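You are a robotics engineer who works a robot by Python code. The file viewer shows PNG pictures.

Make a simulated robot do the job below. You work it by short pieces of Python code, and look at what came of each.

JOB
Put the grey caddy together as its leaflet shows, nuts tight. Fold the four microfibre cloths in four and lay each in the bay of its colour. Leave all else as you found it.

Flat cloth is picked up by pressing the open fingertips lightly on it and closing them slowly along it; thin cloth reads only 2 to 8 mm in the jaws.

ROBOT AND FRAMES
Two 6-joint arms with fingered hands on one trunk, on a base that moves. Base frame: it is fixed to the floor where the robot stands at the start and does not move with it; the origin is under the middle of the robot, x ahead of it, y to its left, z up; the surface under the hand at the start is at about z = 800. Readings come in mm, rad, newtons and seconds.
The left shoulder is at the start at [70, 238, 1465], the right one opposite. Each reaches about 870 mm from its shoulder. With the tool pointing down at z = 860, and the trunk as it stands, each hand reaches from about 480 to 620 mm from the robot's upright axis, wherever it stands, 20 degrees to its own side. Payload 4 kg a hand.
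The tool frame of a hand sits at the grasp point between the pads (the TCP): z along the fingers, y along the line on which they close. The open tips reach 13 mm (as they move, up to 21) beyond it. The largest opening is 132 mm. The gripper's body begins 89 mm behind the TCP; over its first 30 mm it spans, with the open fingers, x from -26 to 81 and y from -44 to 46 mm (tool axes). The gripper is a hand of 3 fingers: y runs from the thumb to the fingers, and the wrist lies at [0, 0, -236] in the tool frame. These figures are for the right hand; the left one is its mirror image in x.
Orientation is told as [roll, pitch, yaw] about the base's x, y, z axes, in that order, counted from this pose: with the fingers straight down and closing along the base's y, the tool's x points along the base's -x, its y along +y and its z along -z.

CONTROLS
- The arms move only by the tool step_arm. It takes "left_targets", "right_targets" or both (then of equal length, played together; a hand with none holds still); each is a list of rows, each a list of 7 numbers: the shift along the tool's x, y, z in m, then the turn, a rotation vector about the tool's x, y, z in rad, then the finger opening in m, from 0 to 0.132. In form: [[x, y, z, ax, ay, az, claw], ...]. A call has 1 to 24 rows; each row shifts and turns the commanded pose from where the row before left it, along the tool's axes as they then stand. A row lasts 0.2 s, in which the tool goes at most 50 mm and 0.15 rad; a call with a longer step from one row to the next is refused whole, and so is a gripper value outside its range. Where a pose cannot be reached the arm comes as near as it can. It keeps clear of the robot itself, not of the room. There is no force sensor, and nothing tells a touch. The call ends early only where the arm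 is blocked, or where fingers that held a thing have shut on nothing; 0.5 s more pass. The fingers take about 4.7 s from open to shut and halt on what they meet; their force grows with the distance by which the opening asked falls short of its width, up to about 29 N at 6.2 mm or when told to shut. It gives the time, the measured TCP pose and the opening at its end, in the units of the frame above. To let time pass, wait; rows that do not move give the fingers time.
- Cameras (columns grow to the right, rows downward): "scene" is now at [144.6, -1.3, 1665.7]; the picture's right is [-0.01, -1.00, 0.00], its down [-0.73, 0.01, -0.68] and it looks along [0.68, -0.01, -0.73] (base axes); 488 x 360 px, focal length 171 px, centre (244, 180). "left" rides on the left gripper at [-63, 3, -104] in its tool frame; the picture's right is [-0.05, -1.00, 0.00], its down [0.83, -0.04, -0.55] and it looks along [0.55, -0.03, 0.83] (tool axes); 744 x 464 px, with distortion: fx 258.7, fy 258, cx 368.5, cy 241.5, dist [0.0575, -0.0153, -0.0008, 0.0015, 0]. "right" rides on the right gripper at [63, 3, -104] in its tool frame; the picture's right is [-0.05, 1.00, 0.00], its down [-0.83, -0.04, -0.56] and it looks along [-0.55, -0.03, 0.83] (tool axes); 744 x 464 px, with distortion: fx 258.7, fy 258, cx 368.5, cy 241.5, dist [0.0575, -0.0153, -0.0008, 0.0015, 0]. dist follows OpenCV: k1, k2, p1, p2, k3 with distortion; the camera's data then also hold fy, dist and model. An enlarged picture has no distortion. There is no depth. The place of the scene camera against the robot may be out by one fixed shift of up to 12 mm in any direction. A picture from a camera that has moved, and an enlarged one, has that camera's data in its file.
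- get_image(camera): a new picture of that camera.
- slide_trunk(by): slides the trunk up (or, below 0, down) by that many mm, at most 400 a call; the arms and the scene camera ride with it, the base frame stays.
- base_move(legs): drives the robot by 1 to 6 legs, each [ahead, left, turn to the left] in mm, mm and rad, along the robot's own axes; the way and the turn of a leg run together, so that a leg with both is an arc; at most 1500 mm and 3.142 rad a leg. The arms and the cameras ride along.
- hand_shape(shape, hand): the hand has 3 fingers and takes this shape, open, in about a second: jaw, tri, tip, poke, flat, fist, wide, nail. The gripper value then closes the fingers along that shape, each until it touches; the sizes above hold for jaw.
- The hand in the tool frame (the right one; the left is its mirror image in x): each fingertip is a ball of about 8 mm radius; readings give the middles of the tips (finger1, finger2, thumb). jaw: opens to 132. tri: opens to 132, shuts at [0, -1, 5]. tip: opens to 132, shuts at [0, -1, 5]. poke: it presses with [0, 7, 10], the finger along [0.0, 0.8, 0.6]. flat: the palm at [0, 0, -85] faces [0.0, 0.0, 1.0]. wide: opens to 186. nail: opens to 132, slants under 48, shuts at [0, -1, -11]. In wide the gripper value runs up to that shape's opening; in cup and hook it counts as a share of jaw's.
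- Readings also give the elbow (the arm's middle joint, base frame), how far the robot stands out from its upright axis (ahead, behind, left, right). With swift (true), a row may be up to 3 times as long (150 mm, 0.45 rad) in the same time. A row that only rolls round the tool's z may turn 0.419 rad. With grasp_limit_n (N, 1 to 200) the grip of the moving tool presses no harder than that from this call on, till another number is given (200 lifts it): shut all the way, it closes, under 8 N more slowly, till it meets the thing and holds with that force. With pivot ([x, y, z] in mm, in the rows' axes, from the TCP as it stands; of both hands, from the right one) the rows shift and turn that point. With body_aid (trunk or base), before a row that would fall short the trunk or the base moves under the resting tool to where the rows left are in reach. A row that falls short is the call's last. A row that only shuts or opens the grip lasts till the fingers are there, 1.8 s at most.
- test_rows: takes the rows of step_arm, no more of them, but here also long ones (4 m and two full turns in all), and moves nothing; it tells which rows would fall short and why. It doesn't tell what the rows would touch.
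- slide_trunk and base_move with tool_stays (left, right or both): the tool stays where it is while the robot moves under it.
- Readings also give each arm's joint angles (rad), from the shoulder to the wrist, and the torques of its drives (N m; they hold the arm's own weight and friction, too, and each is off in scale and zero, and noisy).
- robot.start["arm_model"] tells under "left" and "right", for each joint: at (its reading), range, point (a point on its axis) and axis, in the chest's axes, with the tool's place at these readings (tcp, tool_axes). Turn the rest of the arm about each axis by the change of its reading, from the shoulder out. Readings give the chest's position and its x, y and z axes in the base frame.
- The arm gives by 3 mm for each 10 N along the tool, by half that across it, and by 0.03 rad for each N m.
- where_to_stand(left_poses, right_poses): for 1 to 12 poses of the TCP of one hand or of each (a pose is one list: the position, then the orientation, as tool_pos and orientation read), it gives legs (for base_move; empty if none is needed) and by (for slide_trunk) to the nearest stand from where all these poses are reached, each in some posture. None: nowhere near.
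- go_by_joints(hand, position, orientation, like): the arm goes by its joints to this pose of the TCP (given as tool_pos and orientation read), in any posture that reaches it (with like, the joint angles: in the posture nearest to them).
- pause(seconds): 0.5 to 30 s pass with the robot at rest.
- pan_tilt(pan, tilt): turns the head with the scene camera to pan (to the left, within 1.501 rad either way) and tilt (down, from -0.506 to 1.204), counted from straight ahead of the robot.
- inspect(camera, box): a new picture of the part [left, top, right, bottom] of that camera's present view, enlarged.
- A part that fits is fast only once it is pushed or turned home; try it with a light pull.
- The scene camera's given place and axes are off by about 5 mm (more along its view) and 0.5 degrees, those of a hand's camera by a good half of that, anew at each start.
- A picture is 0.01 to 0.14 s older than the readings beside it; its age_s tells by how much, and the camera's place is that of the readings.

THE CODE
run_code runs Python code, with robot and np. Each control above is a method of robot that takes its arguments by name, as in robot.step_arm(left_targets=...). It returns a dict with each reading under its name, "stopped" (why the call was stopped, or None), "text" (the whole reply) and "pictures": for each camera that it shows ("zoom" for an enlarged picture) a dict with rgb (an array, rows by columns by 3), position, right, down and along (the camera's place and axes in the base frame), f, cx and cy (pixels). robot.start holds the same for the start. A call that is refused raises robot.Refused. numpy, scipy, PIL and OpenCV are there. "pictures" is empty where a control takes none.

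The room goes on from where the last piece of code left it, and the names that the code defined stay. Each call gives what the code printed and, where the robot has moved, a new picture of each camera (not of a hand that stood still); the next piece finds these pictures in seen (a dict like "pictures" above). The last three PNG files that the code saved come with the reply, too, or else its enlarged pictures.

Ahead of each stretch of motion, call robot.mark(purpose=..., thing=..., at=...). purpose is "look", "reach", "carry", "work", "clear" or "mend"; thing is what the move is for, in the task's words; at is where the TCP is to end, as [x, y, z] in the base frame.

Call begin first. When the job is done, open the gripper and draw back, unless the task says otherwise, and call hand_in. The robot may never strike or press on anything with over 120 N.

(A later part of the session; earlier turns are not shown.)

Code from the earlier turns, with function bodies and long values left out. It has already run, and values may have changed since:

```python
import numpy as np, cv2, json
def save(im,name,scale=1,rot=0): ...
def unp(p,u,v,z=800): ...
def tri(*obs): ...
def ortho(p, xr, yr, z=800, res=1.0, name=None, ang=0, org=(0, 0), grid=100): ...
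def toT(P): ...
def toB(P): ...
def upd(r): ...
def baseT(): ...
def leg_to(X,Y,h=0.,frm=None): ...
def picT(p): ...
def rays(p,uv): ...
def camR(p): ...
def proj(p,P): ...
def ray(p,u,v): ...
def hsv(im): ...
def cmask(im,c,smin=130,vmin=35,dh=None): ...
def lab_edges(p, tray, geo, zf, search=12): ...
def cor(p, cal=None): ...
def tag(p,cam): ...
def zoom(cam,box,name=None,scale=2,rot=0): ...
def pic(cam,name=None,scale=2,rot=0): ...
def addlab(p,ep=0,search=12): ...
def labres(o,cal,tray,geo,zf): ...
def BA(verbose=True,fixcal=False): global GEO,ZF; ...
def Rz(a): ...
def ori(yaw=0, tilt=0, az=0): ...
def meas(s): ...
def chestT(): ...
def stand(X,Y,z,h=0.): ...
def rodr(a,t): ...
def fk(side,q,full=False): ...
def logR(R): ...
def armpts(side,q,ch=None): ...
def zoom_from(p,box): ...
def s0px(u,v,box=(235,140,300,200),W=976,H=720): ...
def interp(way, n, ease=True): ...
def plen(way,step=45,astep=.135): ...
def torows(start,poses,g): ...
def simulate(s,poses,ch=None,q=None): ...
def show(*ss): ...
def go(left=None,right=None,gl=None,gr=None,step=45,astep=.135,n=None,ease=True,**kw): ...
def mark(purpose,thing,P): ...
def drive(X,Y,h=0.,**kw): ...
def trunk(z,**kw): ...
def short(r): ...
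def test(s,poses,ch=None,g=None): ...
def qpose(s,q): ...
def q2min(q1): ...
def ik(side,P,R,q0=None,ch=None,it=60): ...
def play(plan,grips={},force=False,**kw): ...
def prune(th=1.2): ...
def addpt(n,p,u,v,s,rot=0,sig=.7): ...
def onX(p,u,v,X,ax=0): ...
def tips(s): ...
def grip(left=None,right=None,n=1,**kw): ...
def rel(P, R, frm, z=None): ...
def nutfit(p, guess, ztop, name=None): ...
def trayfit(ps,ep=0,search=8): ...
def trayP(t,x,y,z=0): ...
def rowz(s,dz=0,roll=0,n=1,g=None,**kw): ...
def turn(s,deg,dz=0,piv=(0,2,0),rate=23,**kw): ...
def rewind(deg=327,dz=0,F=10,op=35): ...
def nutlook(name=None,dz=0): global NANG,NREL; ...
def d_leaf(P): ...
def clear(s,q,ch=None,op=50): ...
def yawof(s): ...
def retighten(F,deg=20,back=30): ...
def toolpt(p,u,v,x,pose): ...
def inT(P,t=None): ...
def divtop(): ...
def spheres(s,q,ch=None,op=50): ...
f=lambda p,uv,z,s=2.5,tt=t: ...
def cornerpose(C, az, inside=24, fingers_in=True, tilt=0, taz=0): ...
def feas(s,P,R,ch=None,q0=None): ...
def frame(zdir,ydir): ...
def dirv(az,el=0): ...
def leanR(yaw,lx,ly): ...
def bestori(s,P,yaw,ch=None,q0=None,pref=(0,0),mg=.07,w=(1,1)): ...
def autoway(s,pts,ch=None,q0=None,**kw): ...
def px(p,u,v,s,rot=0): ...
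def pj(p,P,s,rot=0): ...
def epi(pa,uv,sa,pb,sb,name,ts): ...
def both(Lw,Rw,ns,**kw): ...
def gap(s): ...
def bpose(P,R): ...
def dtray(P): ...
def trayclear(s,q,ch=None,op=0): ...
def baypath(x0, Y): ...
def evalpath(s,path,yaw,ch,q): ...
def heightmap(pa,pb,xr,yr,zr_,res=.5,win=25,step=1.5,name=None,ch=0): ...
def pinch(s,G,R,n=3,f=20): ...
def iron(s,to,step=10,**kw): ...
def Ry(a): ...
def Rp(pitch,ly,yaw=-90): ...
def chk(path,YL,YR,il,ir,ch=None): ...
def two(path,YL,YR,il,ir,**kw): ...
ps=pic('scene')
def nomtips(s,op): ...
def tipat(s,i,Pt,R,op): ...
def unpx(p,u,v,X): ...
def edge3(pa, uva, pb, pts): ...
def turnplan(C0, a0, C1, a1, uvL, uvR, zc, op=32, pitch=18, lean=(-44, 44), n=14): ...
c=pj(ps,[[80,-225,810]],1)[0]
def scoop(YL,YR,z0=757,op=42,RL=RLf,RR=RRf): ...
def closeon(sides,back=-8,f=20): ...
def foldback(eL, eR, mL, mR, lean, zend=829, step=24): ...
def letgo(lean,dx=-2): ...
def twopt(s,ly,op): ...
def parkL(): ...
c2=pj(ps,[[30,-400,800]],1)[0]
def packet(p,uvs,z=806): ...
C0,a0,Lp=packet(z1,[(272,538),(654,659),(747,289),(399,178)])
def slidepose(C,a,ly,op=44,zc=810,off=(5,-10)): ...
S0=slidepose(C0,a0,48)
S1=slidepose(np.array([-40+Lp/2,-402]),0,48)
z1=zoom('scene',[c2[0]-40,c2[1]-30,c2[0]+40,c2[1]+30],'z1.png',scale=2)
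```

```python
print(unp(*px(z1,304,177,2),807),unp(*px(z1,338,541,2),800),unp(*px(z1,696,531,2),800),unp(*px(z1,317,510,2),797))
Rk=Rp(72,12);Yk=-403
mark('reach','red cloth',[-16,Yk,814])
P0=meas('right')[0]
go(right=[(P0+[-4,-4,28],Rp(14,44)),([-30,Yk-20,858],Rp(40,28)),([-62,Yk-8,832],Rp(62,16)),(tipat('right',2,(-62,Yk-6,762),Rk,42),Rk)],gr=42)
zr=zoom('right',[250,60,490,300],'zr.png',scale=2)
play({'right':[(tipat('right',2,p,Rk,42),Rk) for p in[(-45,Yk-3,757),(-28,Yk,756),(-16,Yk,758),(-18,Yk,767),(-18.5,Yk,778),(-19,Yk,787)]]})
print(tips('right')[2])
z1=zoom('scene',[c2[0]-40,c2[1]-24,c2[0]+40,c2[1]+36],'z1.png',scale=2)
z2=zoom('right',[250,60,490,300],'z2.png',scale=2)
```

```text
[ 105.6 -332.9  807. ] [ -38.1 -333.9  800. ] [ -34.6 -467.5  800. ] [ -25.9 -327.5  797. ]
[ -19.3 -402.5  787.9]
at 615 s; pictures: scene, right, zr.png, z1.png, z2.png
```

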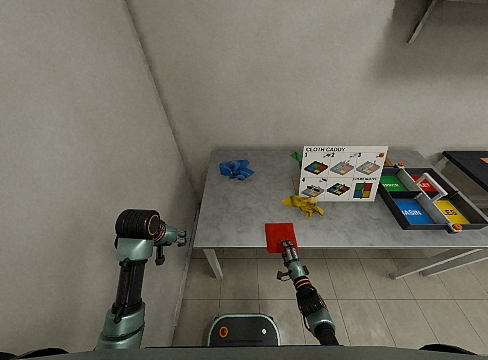

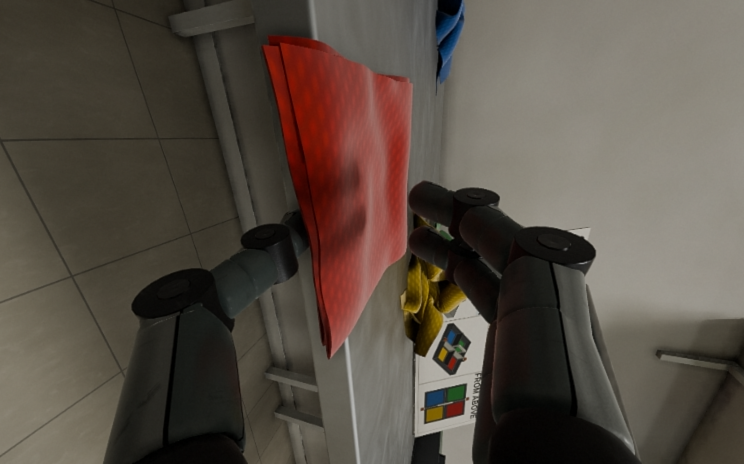

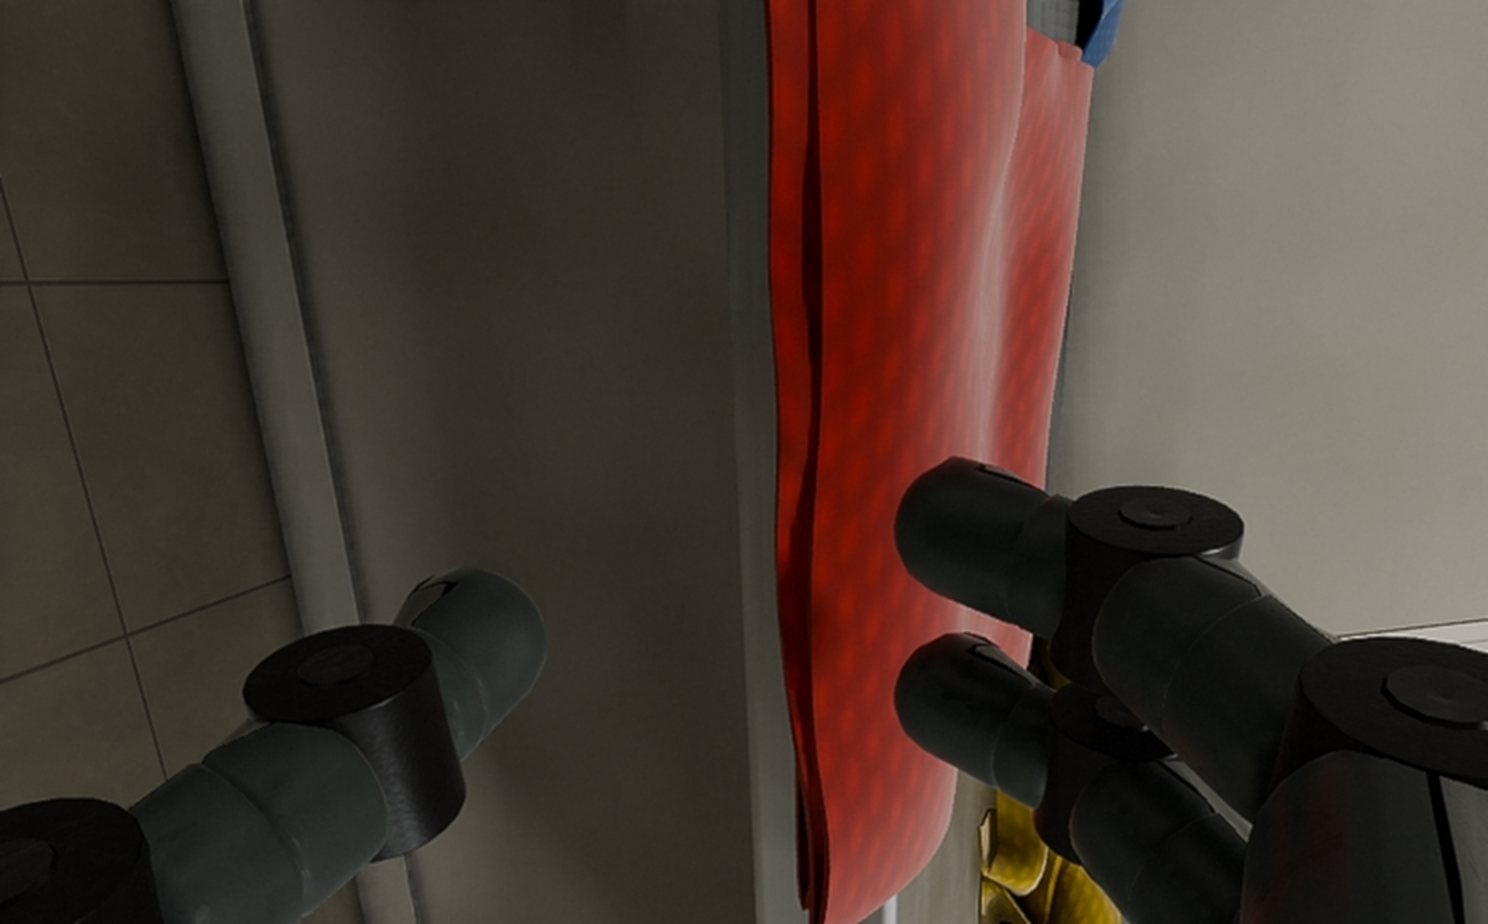

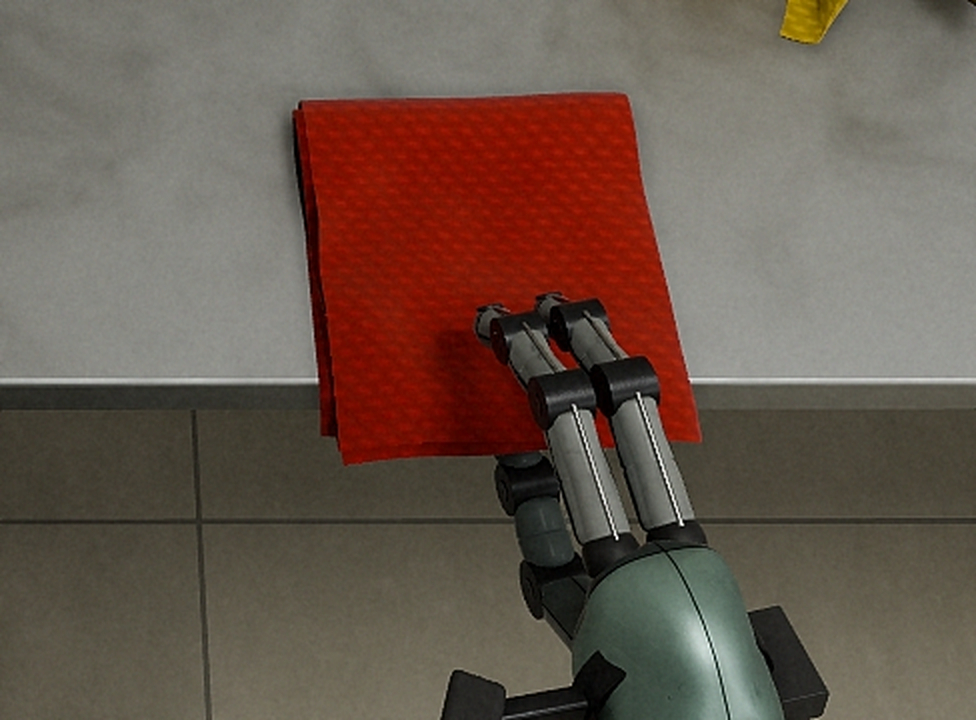

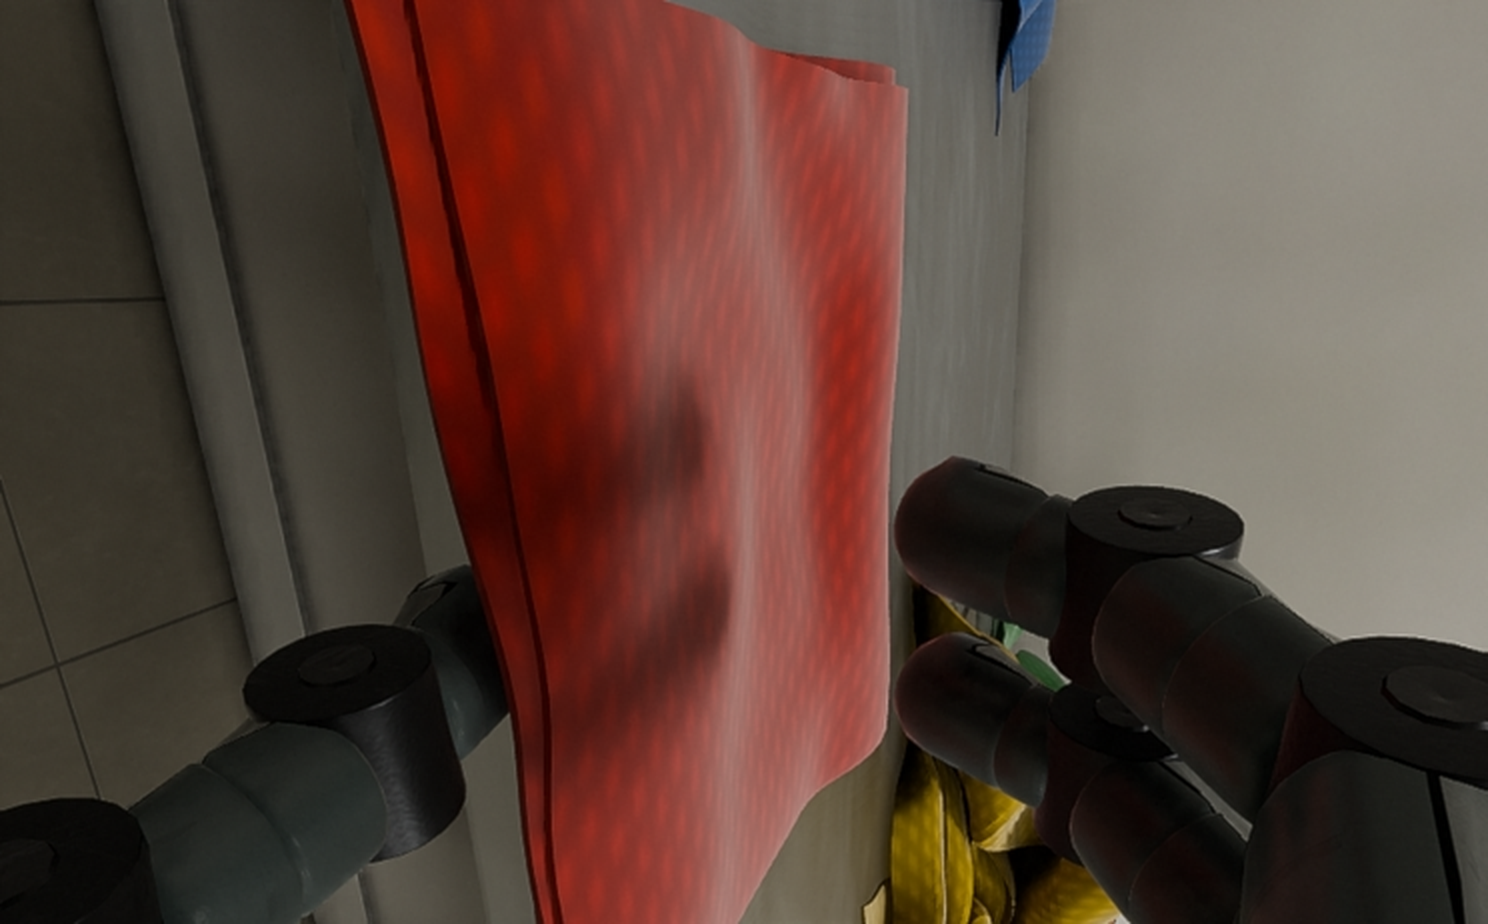

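```python
closeon(['right'],0,12)
z2=zoom('right',[280,110,460,300],'z2.png',scale=2)
zl=zoom('left',[0,0,160,120],'zl.png',scale=2)
```

```text
{'right': [20.8, 22.1, 17.5]}
at 618 s; pictures: scene, right, z2.png, zl.png
```

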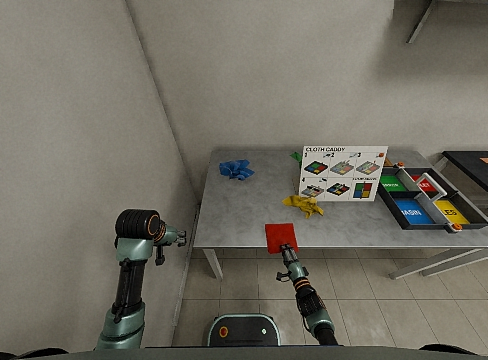

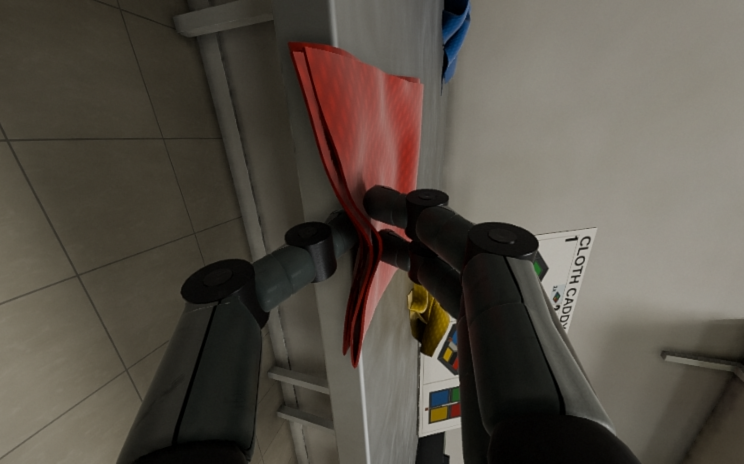

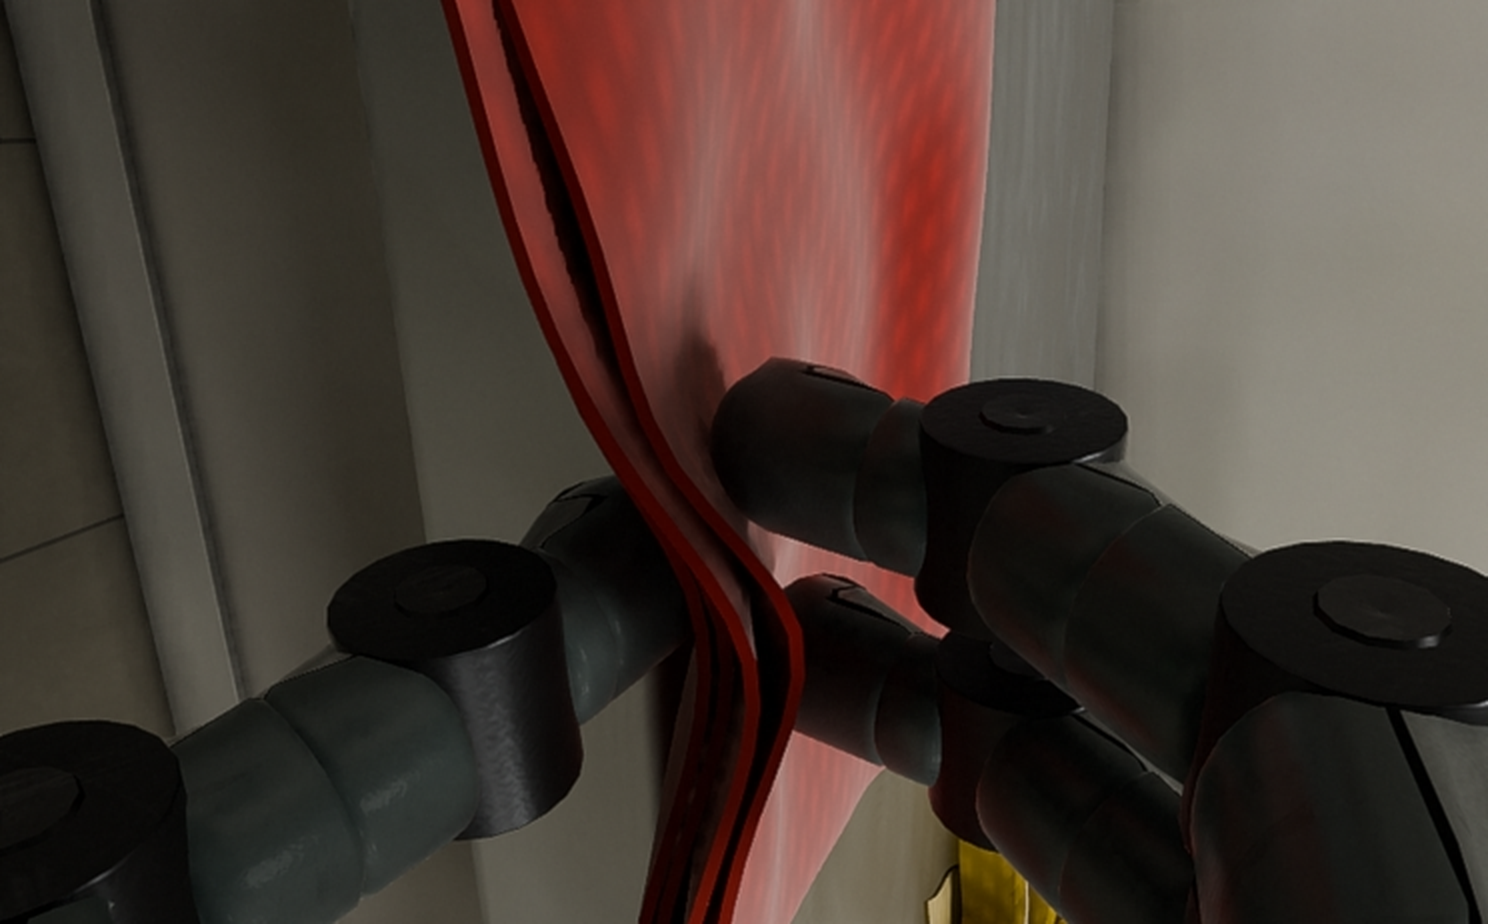

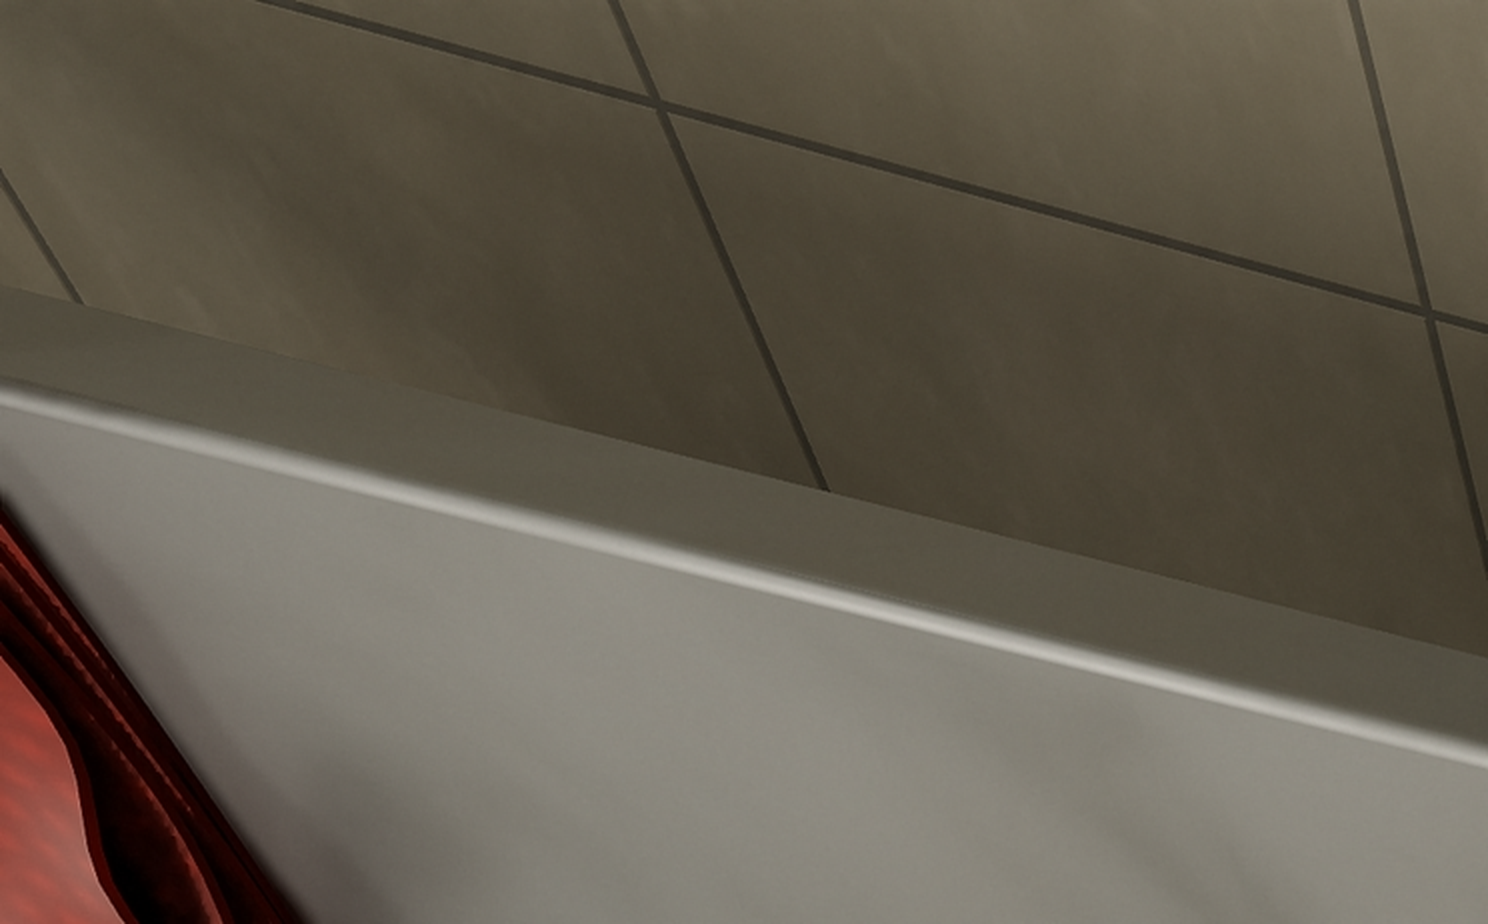

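```python
mark('carry','red cloth',[40,Yk,990])
go(right=[([-8,Yk,850],Rp(58,12)),([15,Yk,915],Rp(32,12)),([40,Yk,990],Rp(8,12))],step=30)
print(gap('right'))
c3=pj(ps,[[40,Yk,930]],1)[0]
z1=zoom('scene',[c3[0]-40,c3[1]-30,c3[0]+40,c3[1]+30],'z1.png',scale=2)
pl=pic('left','l.png')
```

```text
[19.9 21.5 16.7]
at 622 s; pictures: scene, right, z1.png, l.png
```

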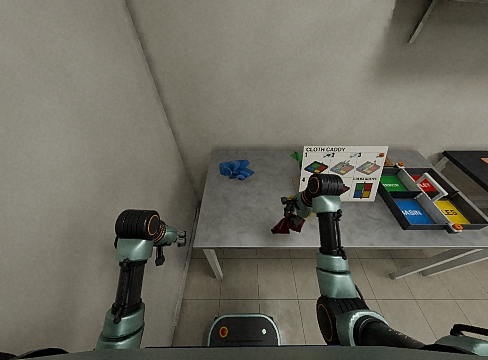

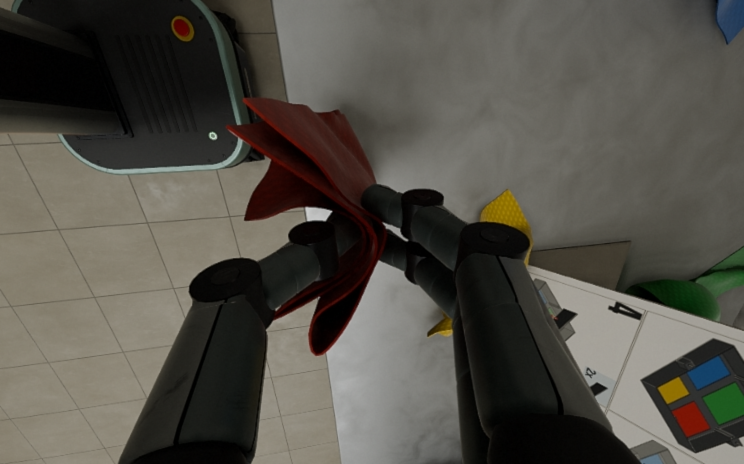

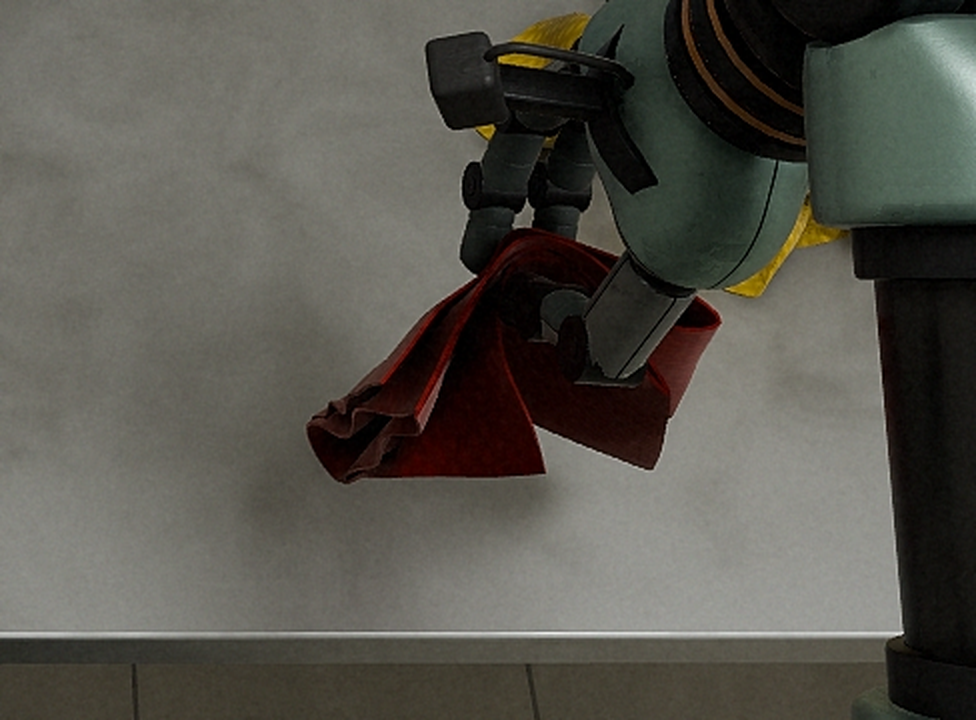

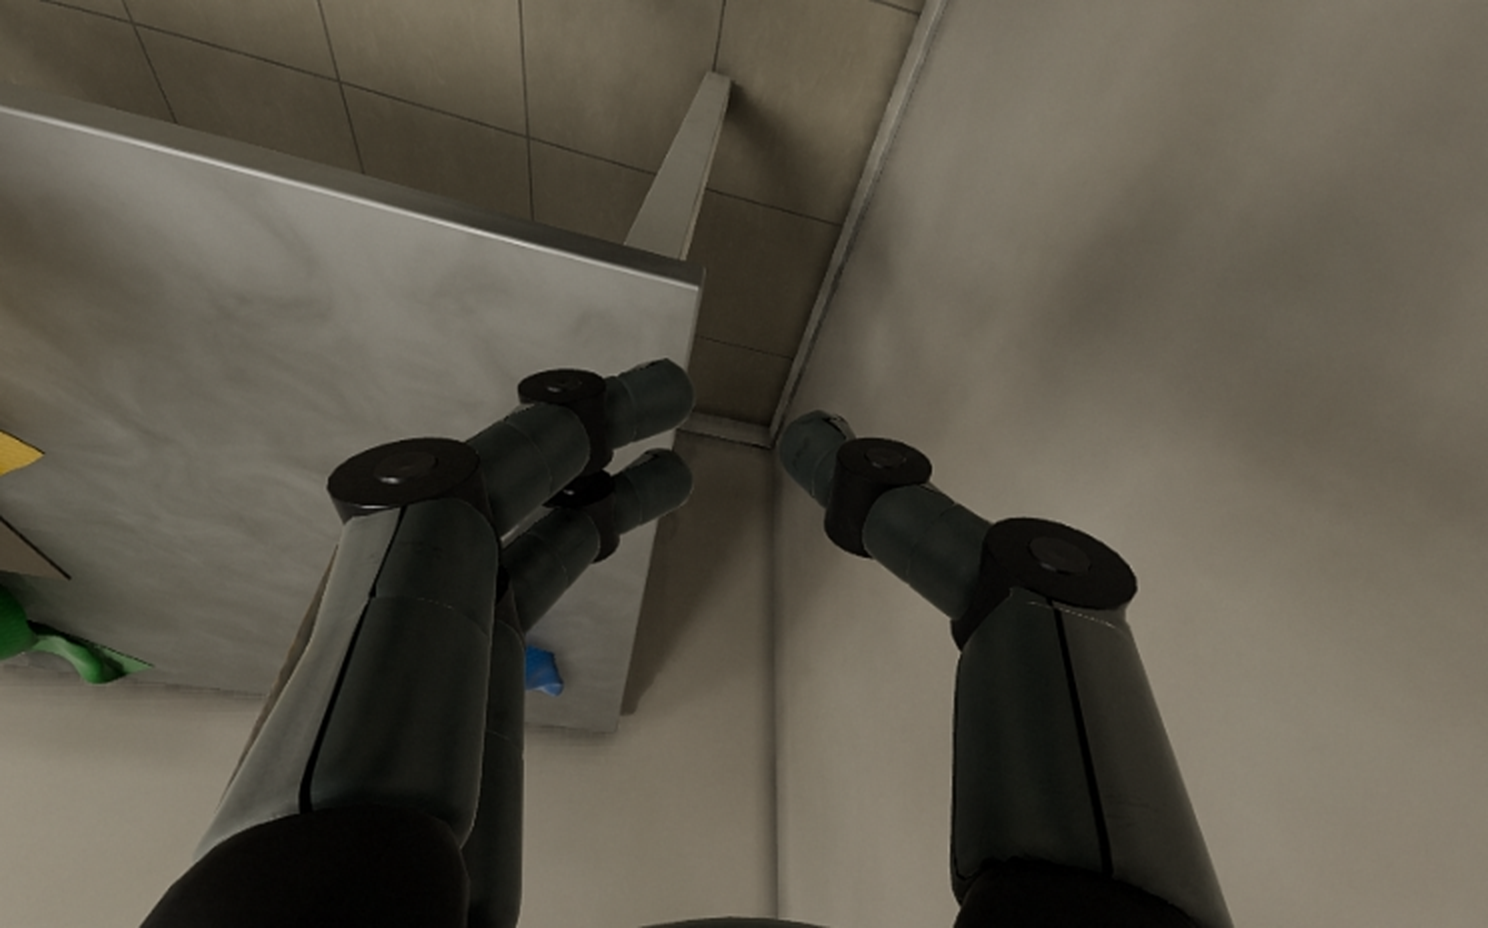

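```python
zr=zoom('right',[200,70,440,370],'zr.png',scale=2)
z1=zoom('scene',[c3[0]-24,c3[1]-14,c3[0]+24,c3[1]+22],'z1.png',scale=2)
```

```text
at 622 s; pictures: zr.png, z1.png
```

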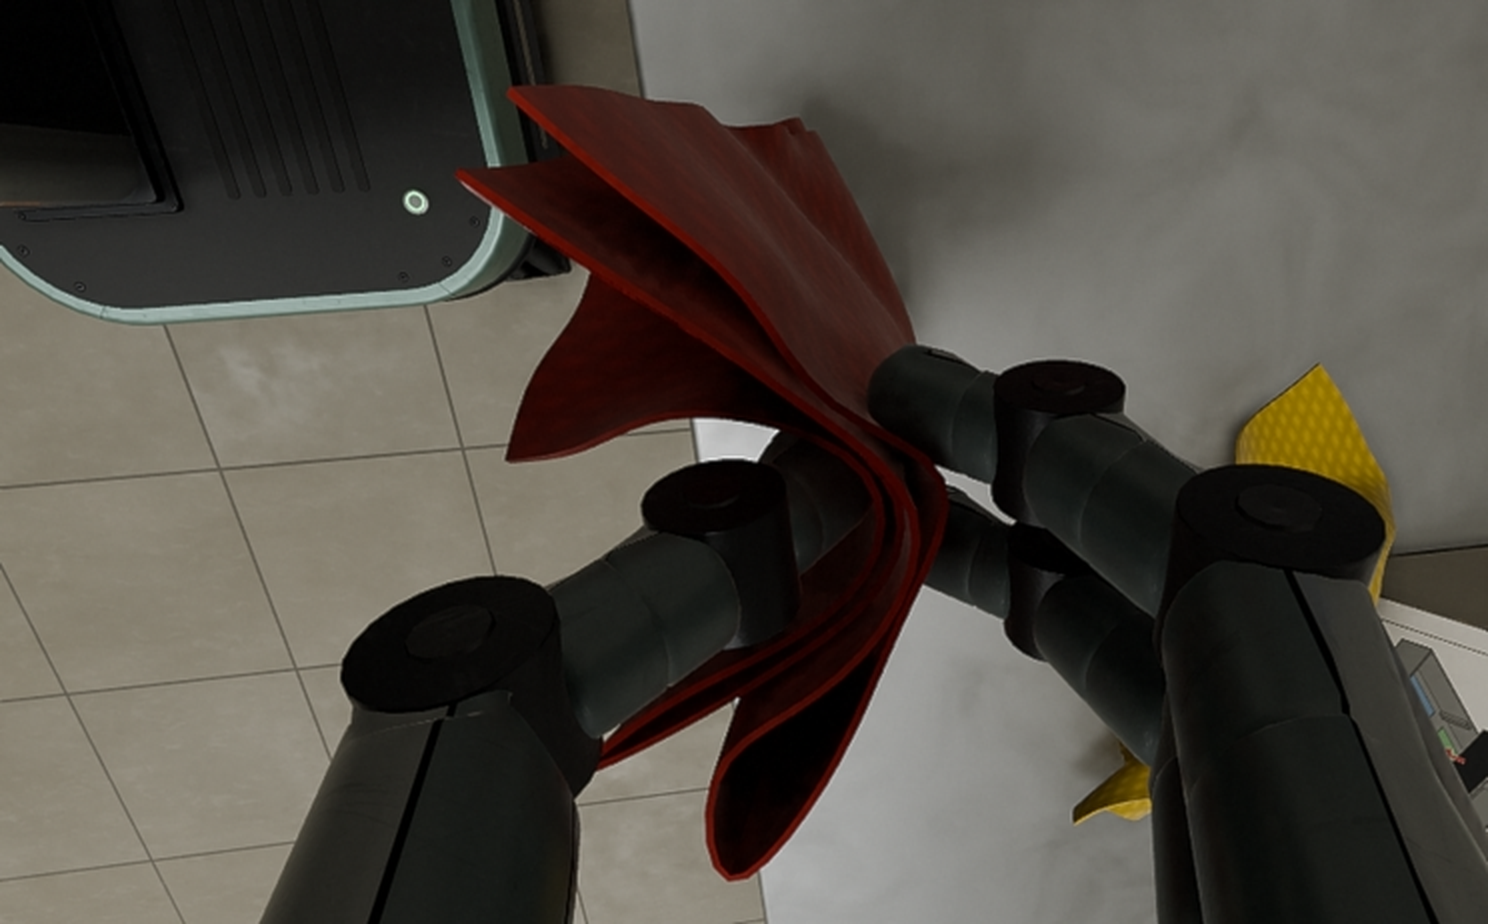

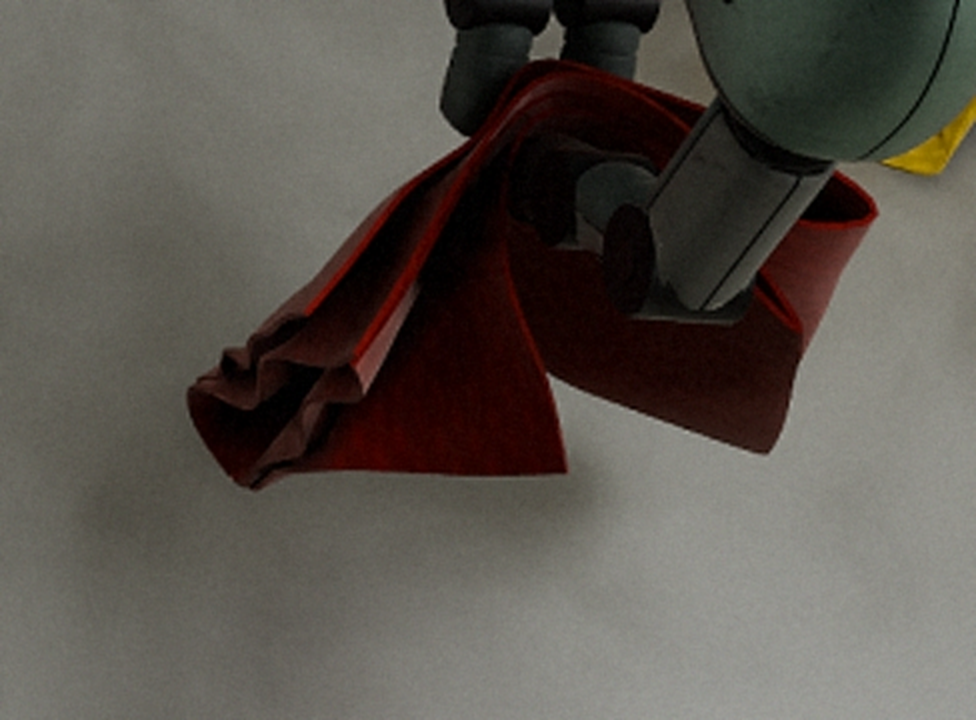

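```python
P0=meas('right')[0]
for nm,a,b_ in[('inner',(507,460),(567,471)),('ply2',(457,175),(357,365)),('ply1',(510,93),(305,316)),('loopOut',(738,879),(877,213)),('loopIn',(600,765),(800,330)),('botL',(800,120),(190,395))]:
    X,e=tri(px(zr,*a,2),px(z1,*b_,2));print(nm,np.round(X-P0,1),e)
print(unp(*px(z1,768,453,2),875)-P0,unp(*px(z1,250,490,2),875)-P0)
```

```text
inner [-59.5   2.7 -25.5] [0.1, 0.1]
ply2 [-49.1  45.1  -2.2] [0.2, 0.2]
ply1 [-40.3  53.8  -0.1] [0.1, 0.1]
loopOut [-26.7 -53.7  15.2] [0.5, 0.5]
loopIn [-45.8 -37.4   5.4] [0.3, 0.3]
botL [  -3.1   58.7 -111.3] [0.3, 0.3]
[ -15.1  -67.4 -115. ] [ -23.4   47.1 -115. ]
at 622 s; pictures: none, as the robot has not moved
```

```python
def laypath(x0,Y):
    # x0: inner face of the bay's near wall
    return [((x0-45,Y,975),8),((x0+10,Y,962),2),((x0+55,Y,930),-5),((x0+88,Y,890),-10),((x0+112,Y,856),-12),((x0+120,Y,840),-10)]
for st_ in[(-200,-1131,1400,10),(-220,-1131,1380,10),(-180,-1131,1400,10)]:
    ch=stand(*st_[:3],np.radians(st_[3]));q=None;out=[]
    for P,p in [((223,-1284,1075),8)]+laypath(268,-1284):
        m,q=feas('right',P,Rp(p,10),ch,q);out.append((round(m,2),trayclear('right',q,ch,10)[0]))
    print(st_,out)
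```

```text
(-200, -1131, 1400, 10) [(-0.85, 151), (0.12, 71), (0.08, 67), (0.12, 64), (0.23, 67), (0.36, 30), (0.37, 14)]
(-220, -1131, 1380, 10) [(-1.05, 156), (0.06, 71), (0.03, 67), (0.08, 64), (0.21, 67), (0.39, 30), (0.39, 14)]
(-180, -1131, 1400, 10) [(-0.89, 151), (0.13, 71), (0.07, 67), (0.1, 64), (0.2, 67), (0.34, 30), (0.34, 14)]
at 622 s; pictures: none, as the robot has not moved
```

```python
def carry_to(stnd,Pend,Rend,via):
    # put the right hand where it must be at the final stand, then drive
    X,Y,h=stnd;M=Rz(h).T;Pb=M@(np.array(Pend,float)-[X,Y,0]);Rb=M@Rend
    P,R=bpose(Pb,Rb);print('now',P,feas('right',P,R)[0]);go(right=[(P,R)],step=30)
    legs=[];frm=baseT()
    for w in via+[stnd]: legs.append(leg_to(*w,frm=frm));frm=w
    upd(robot.base_move(legs=legs));print(baseT());show('right');print(gap('right'))
h10=np.radians(10)
mark('carry','red cloth',[215,-1284,990])
carry_to((-200,-1131,h10),(215,-1284,990),Rp(10,11),[(-365,-1131,h10)])
ps=pic('scene');c4=pj(ps,[[265,-1190,850]],1)[0]
z1=zoom('scene',[c4[0]-60,c4[1]-45,c4[0]+60,c4[1]+45],'z1.png',scale=2)
pr=pic('right','r.png')
```

```text
now [ -58.3 -449.1  990. ] 0.1341164204576779
[ -202.1 -1124.      0.2]
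right [  213.3 -1280.5   990.4] rpy [ 10.2  10.8 -88.2] grip 2.7 q [-0.17, 0.19, 2.28, 0.35, -1.87, 0.35]
[19.9 21.5 16.7]
at 630 s; pictures: scene, right, left, z1.png, r.png
```

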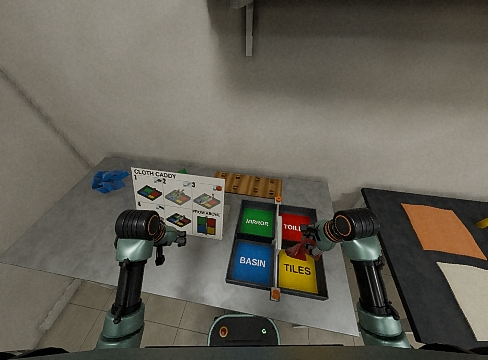

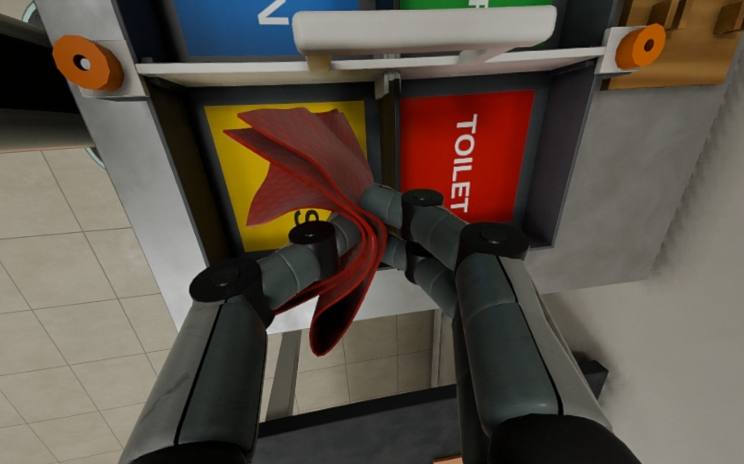

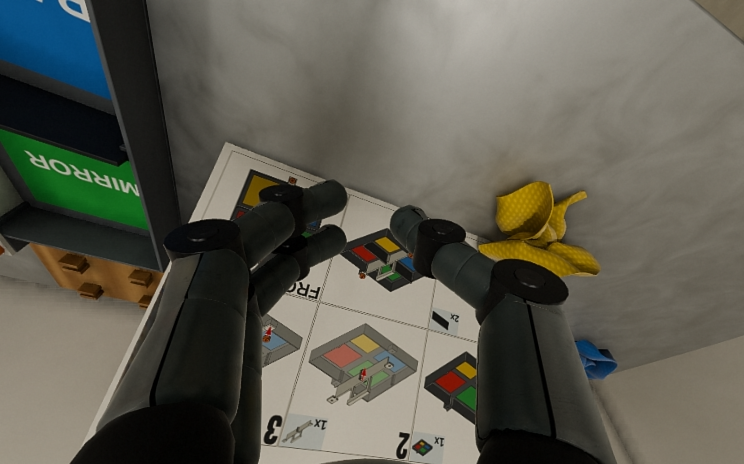

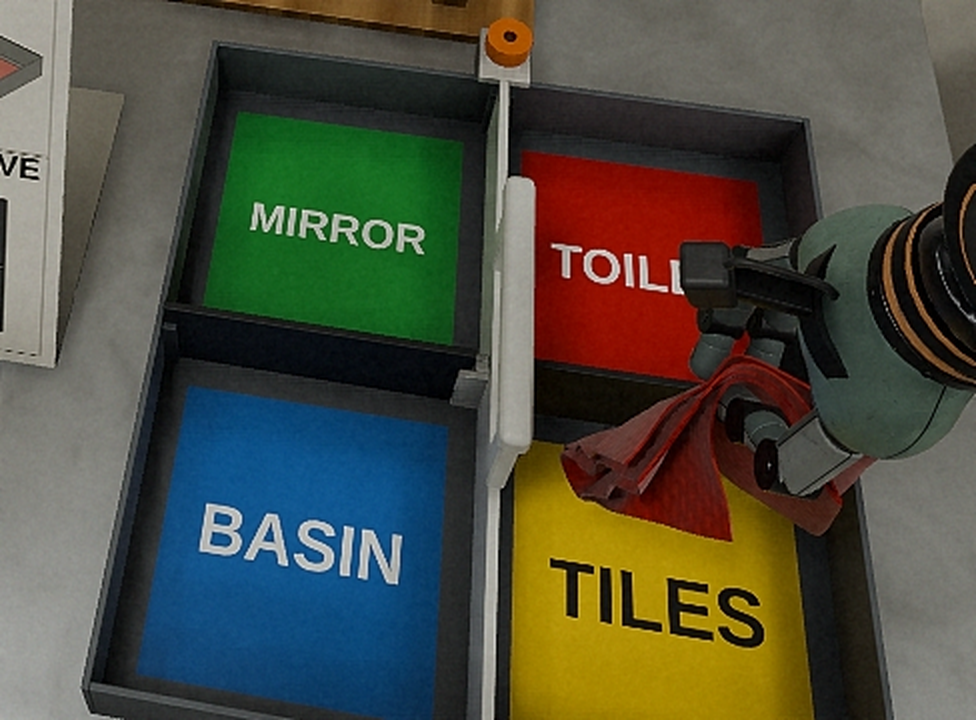

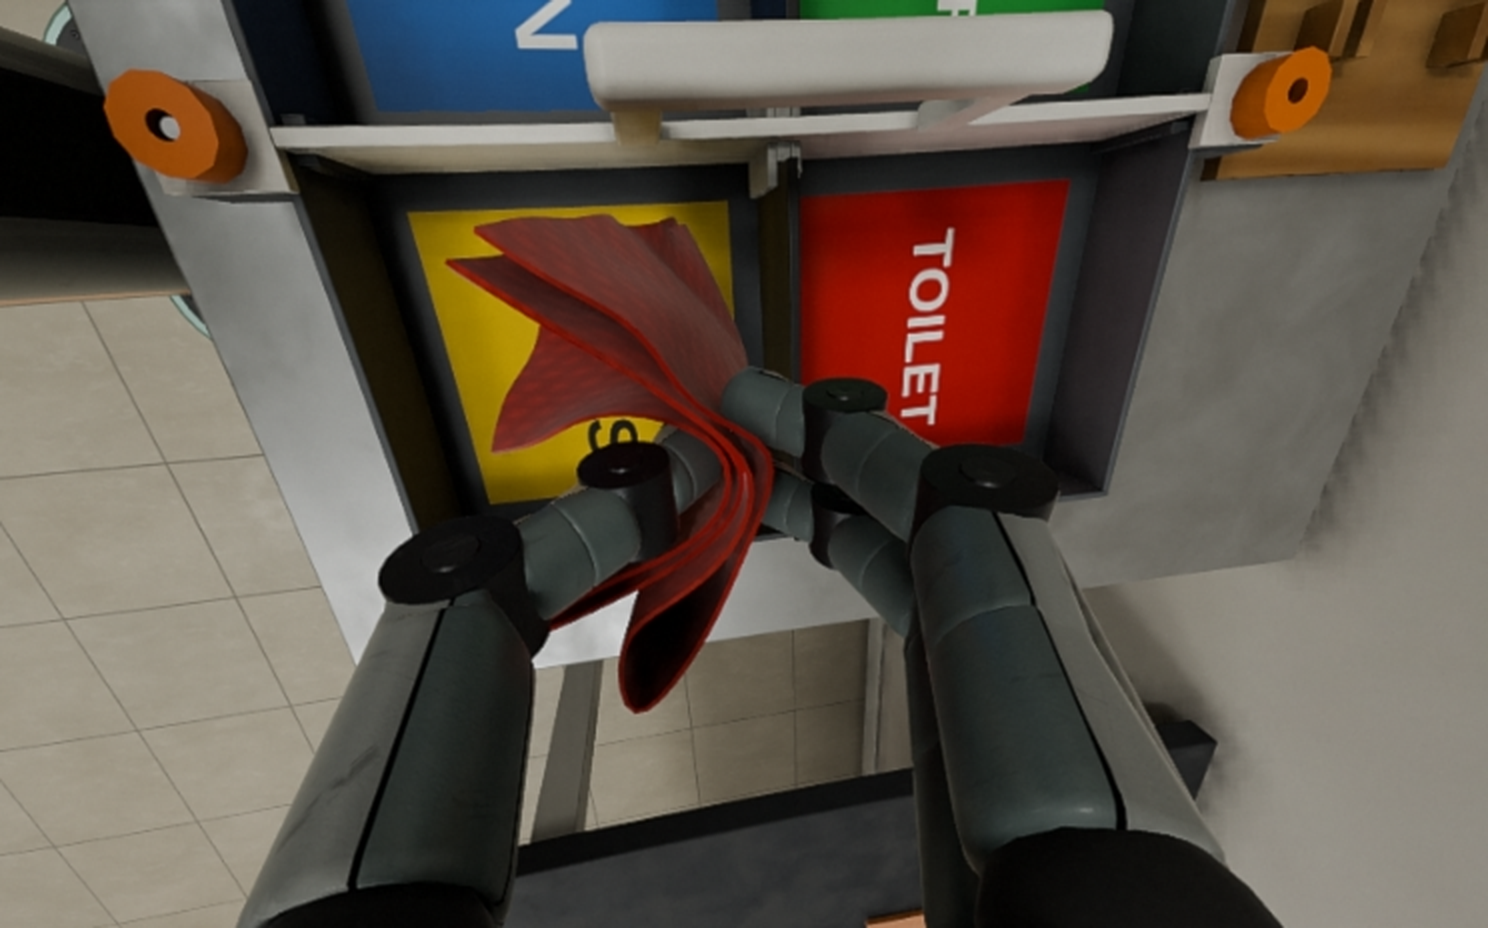

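```python
print([unp(*px(pr,*uv,2),805).round(0).tolist() for uv in[(1070,180),(802,196),(1025,443)]],unp(*px(pr,1106,493,2),854),unp(*px(pr,795,300,2),868),unp(*px(pr,1150,290,2),854),unp(*px(pr,1000,113,2),860))
print([unp(*px(z1,*uv,2),805).round(0).tolist() for uv in[(524,150),(757,181)]])
```

```text
[[432.0, -1210.0, 805.0], [283.0, -1210.0, 805.0], [435.0, -1360.0, 805.0]] [  452.5 -1376.9   854. ] [  262.5 -1255.    868. ] [  447.8 -1265.    854. ] [  351.3 -1189.9   860. ]
[[433.0, -1211.0, 805.0], [434.0, -1359.0, 805.0]]
at 630 s; pictures: none, as the robot has not moved
```

```python
Yb=-1283
mark('carry','red cloth',[362,Yb,890])
go(right=[([228,Yb,955],Rp(6,11)),([275,Yb,945],Rp(0,11)),([322,Yb,922],Rp(-8,11)),([362,Yb,890],Rp(-13,11))],step=20)
z1=zoom('scene',[c4[0]-10,c4[1]-42,c4[0]+55,c4[1]+8],'z1.png',scale=2)
pr=pic('right','r.png')
```

```text
at 634 s; pictures: scene, right, z1.png, r.png
```

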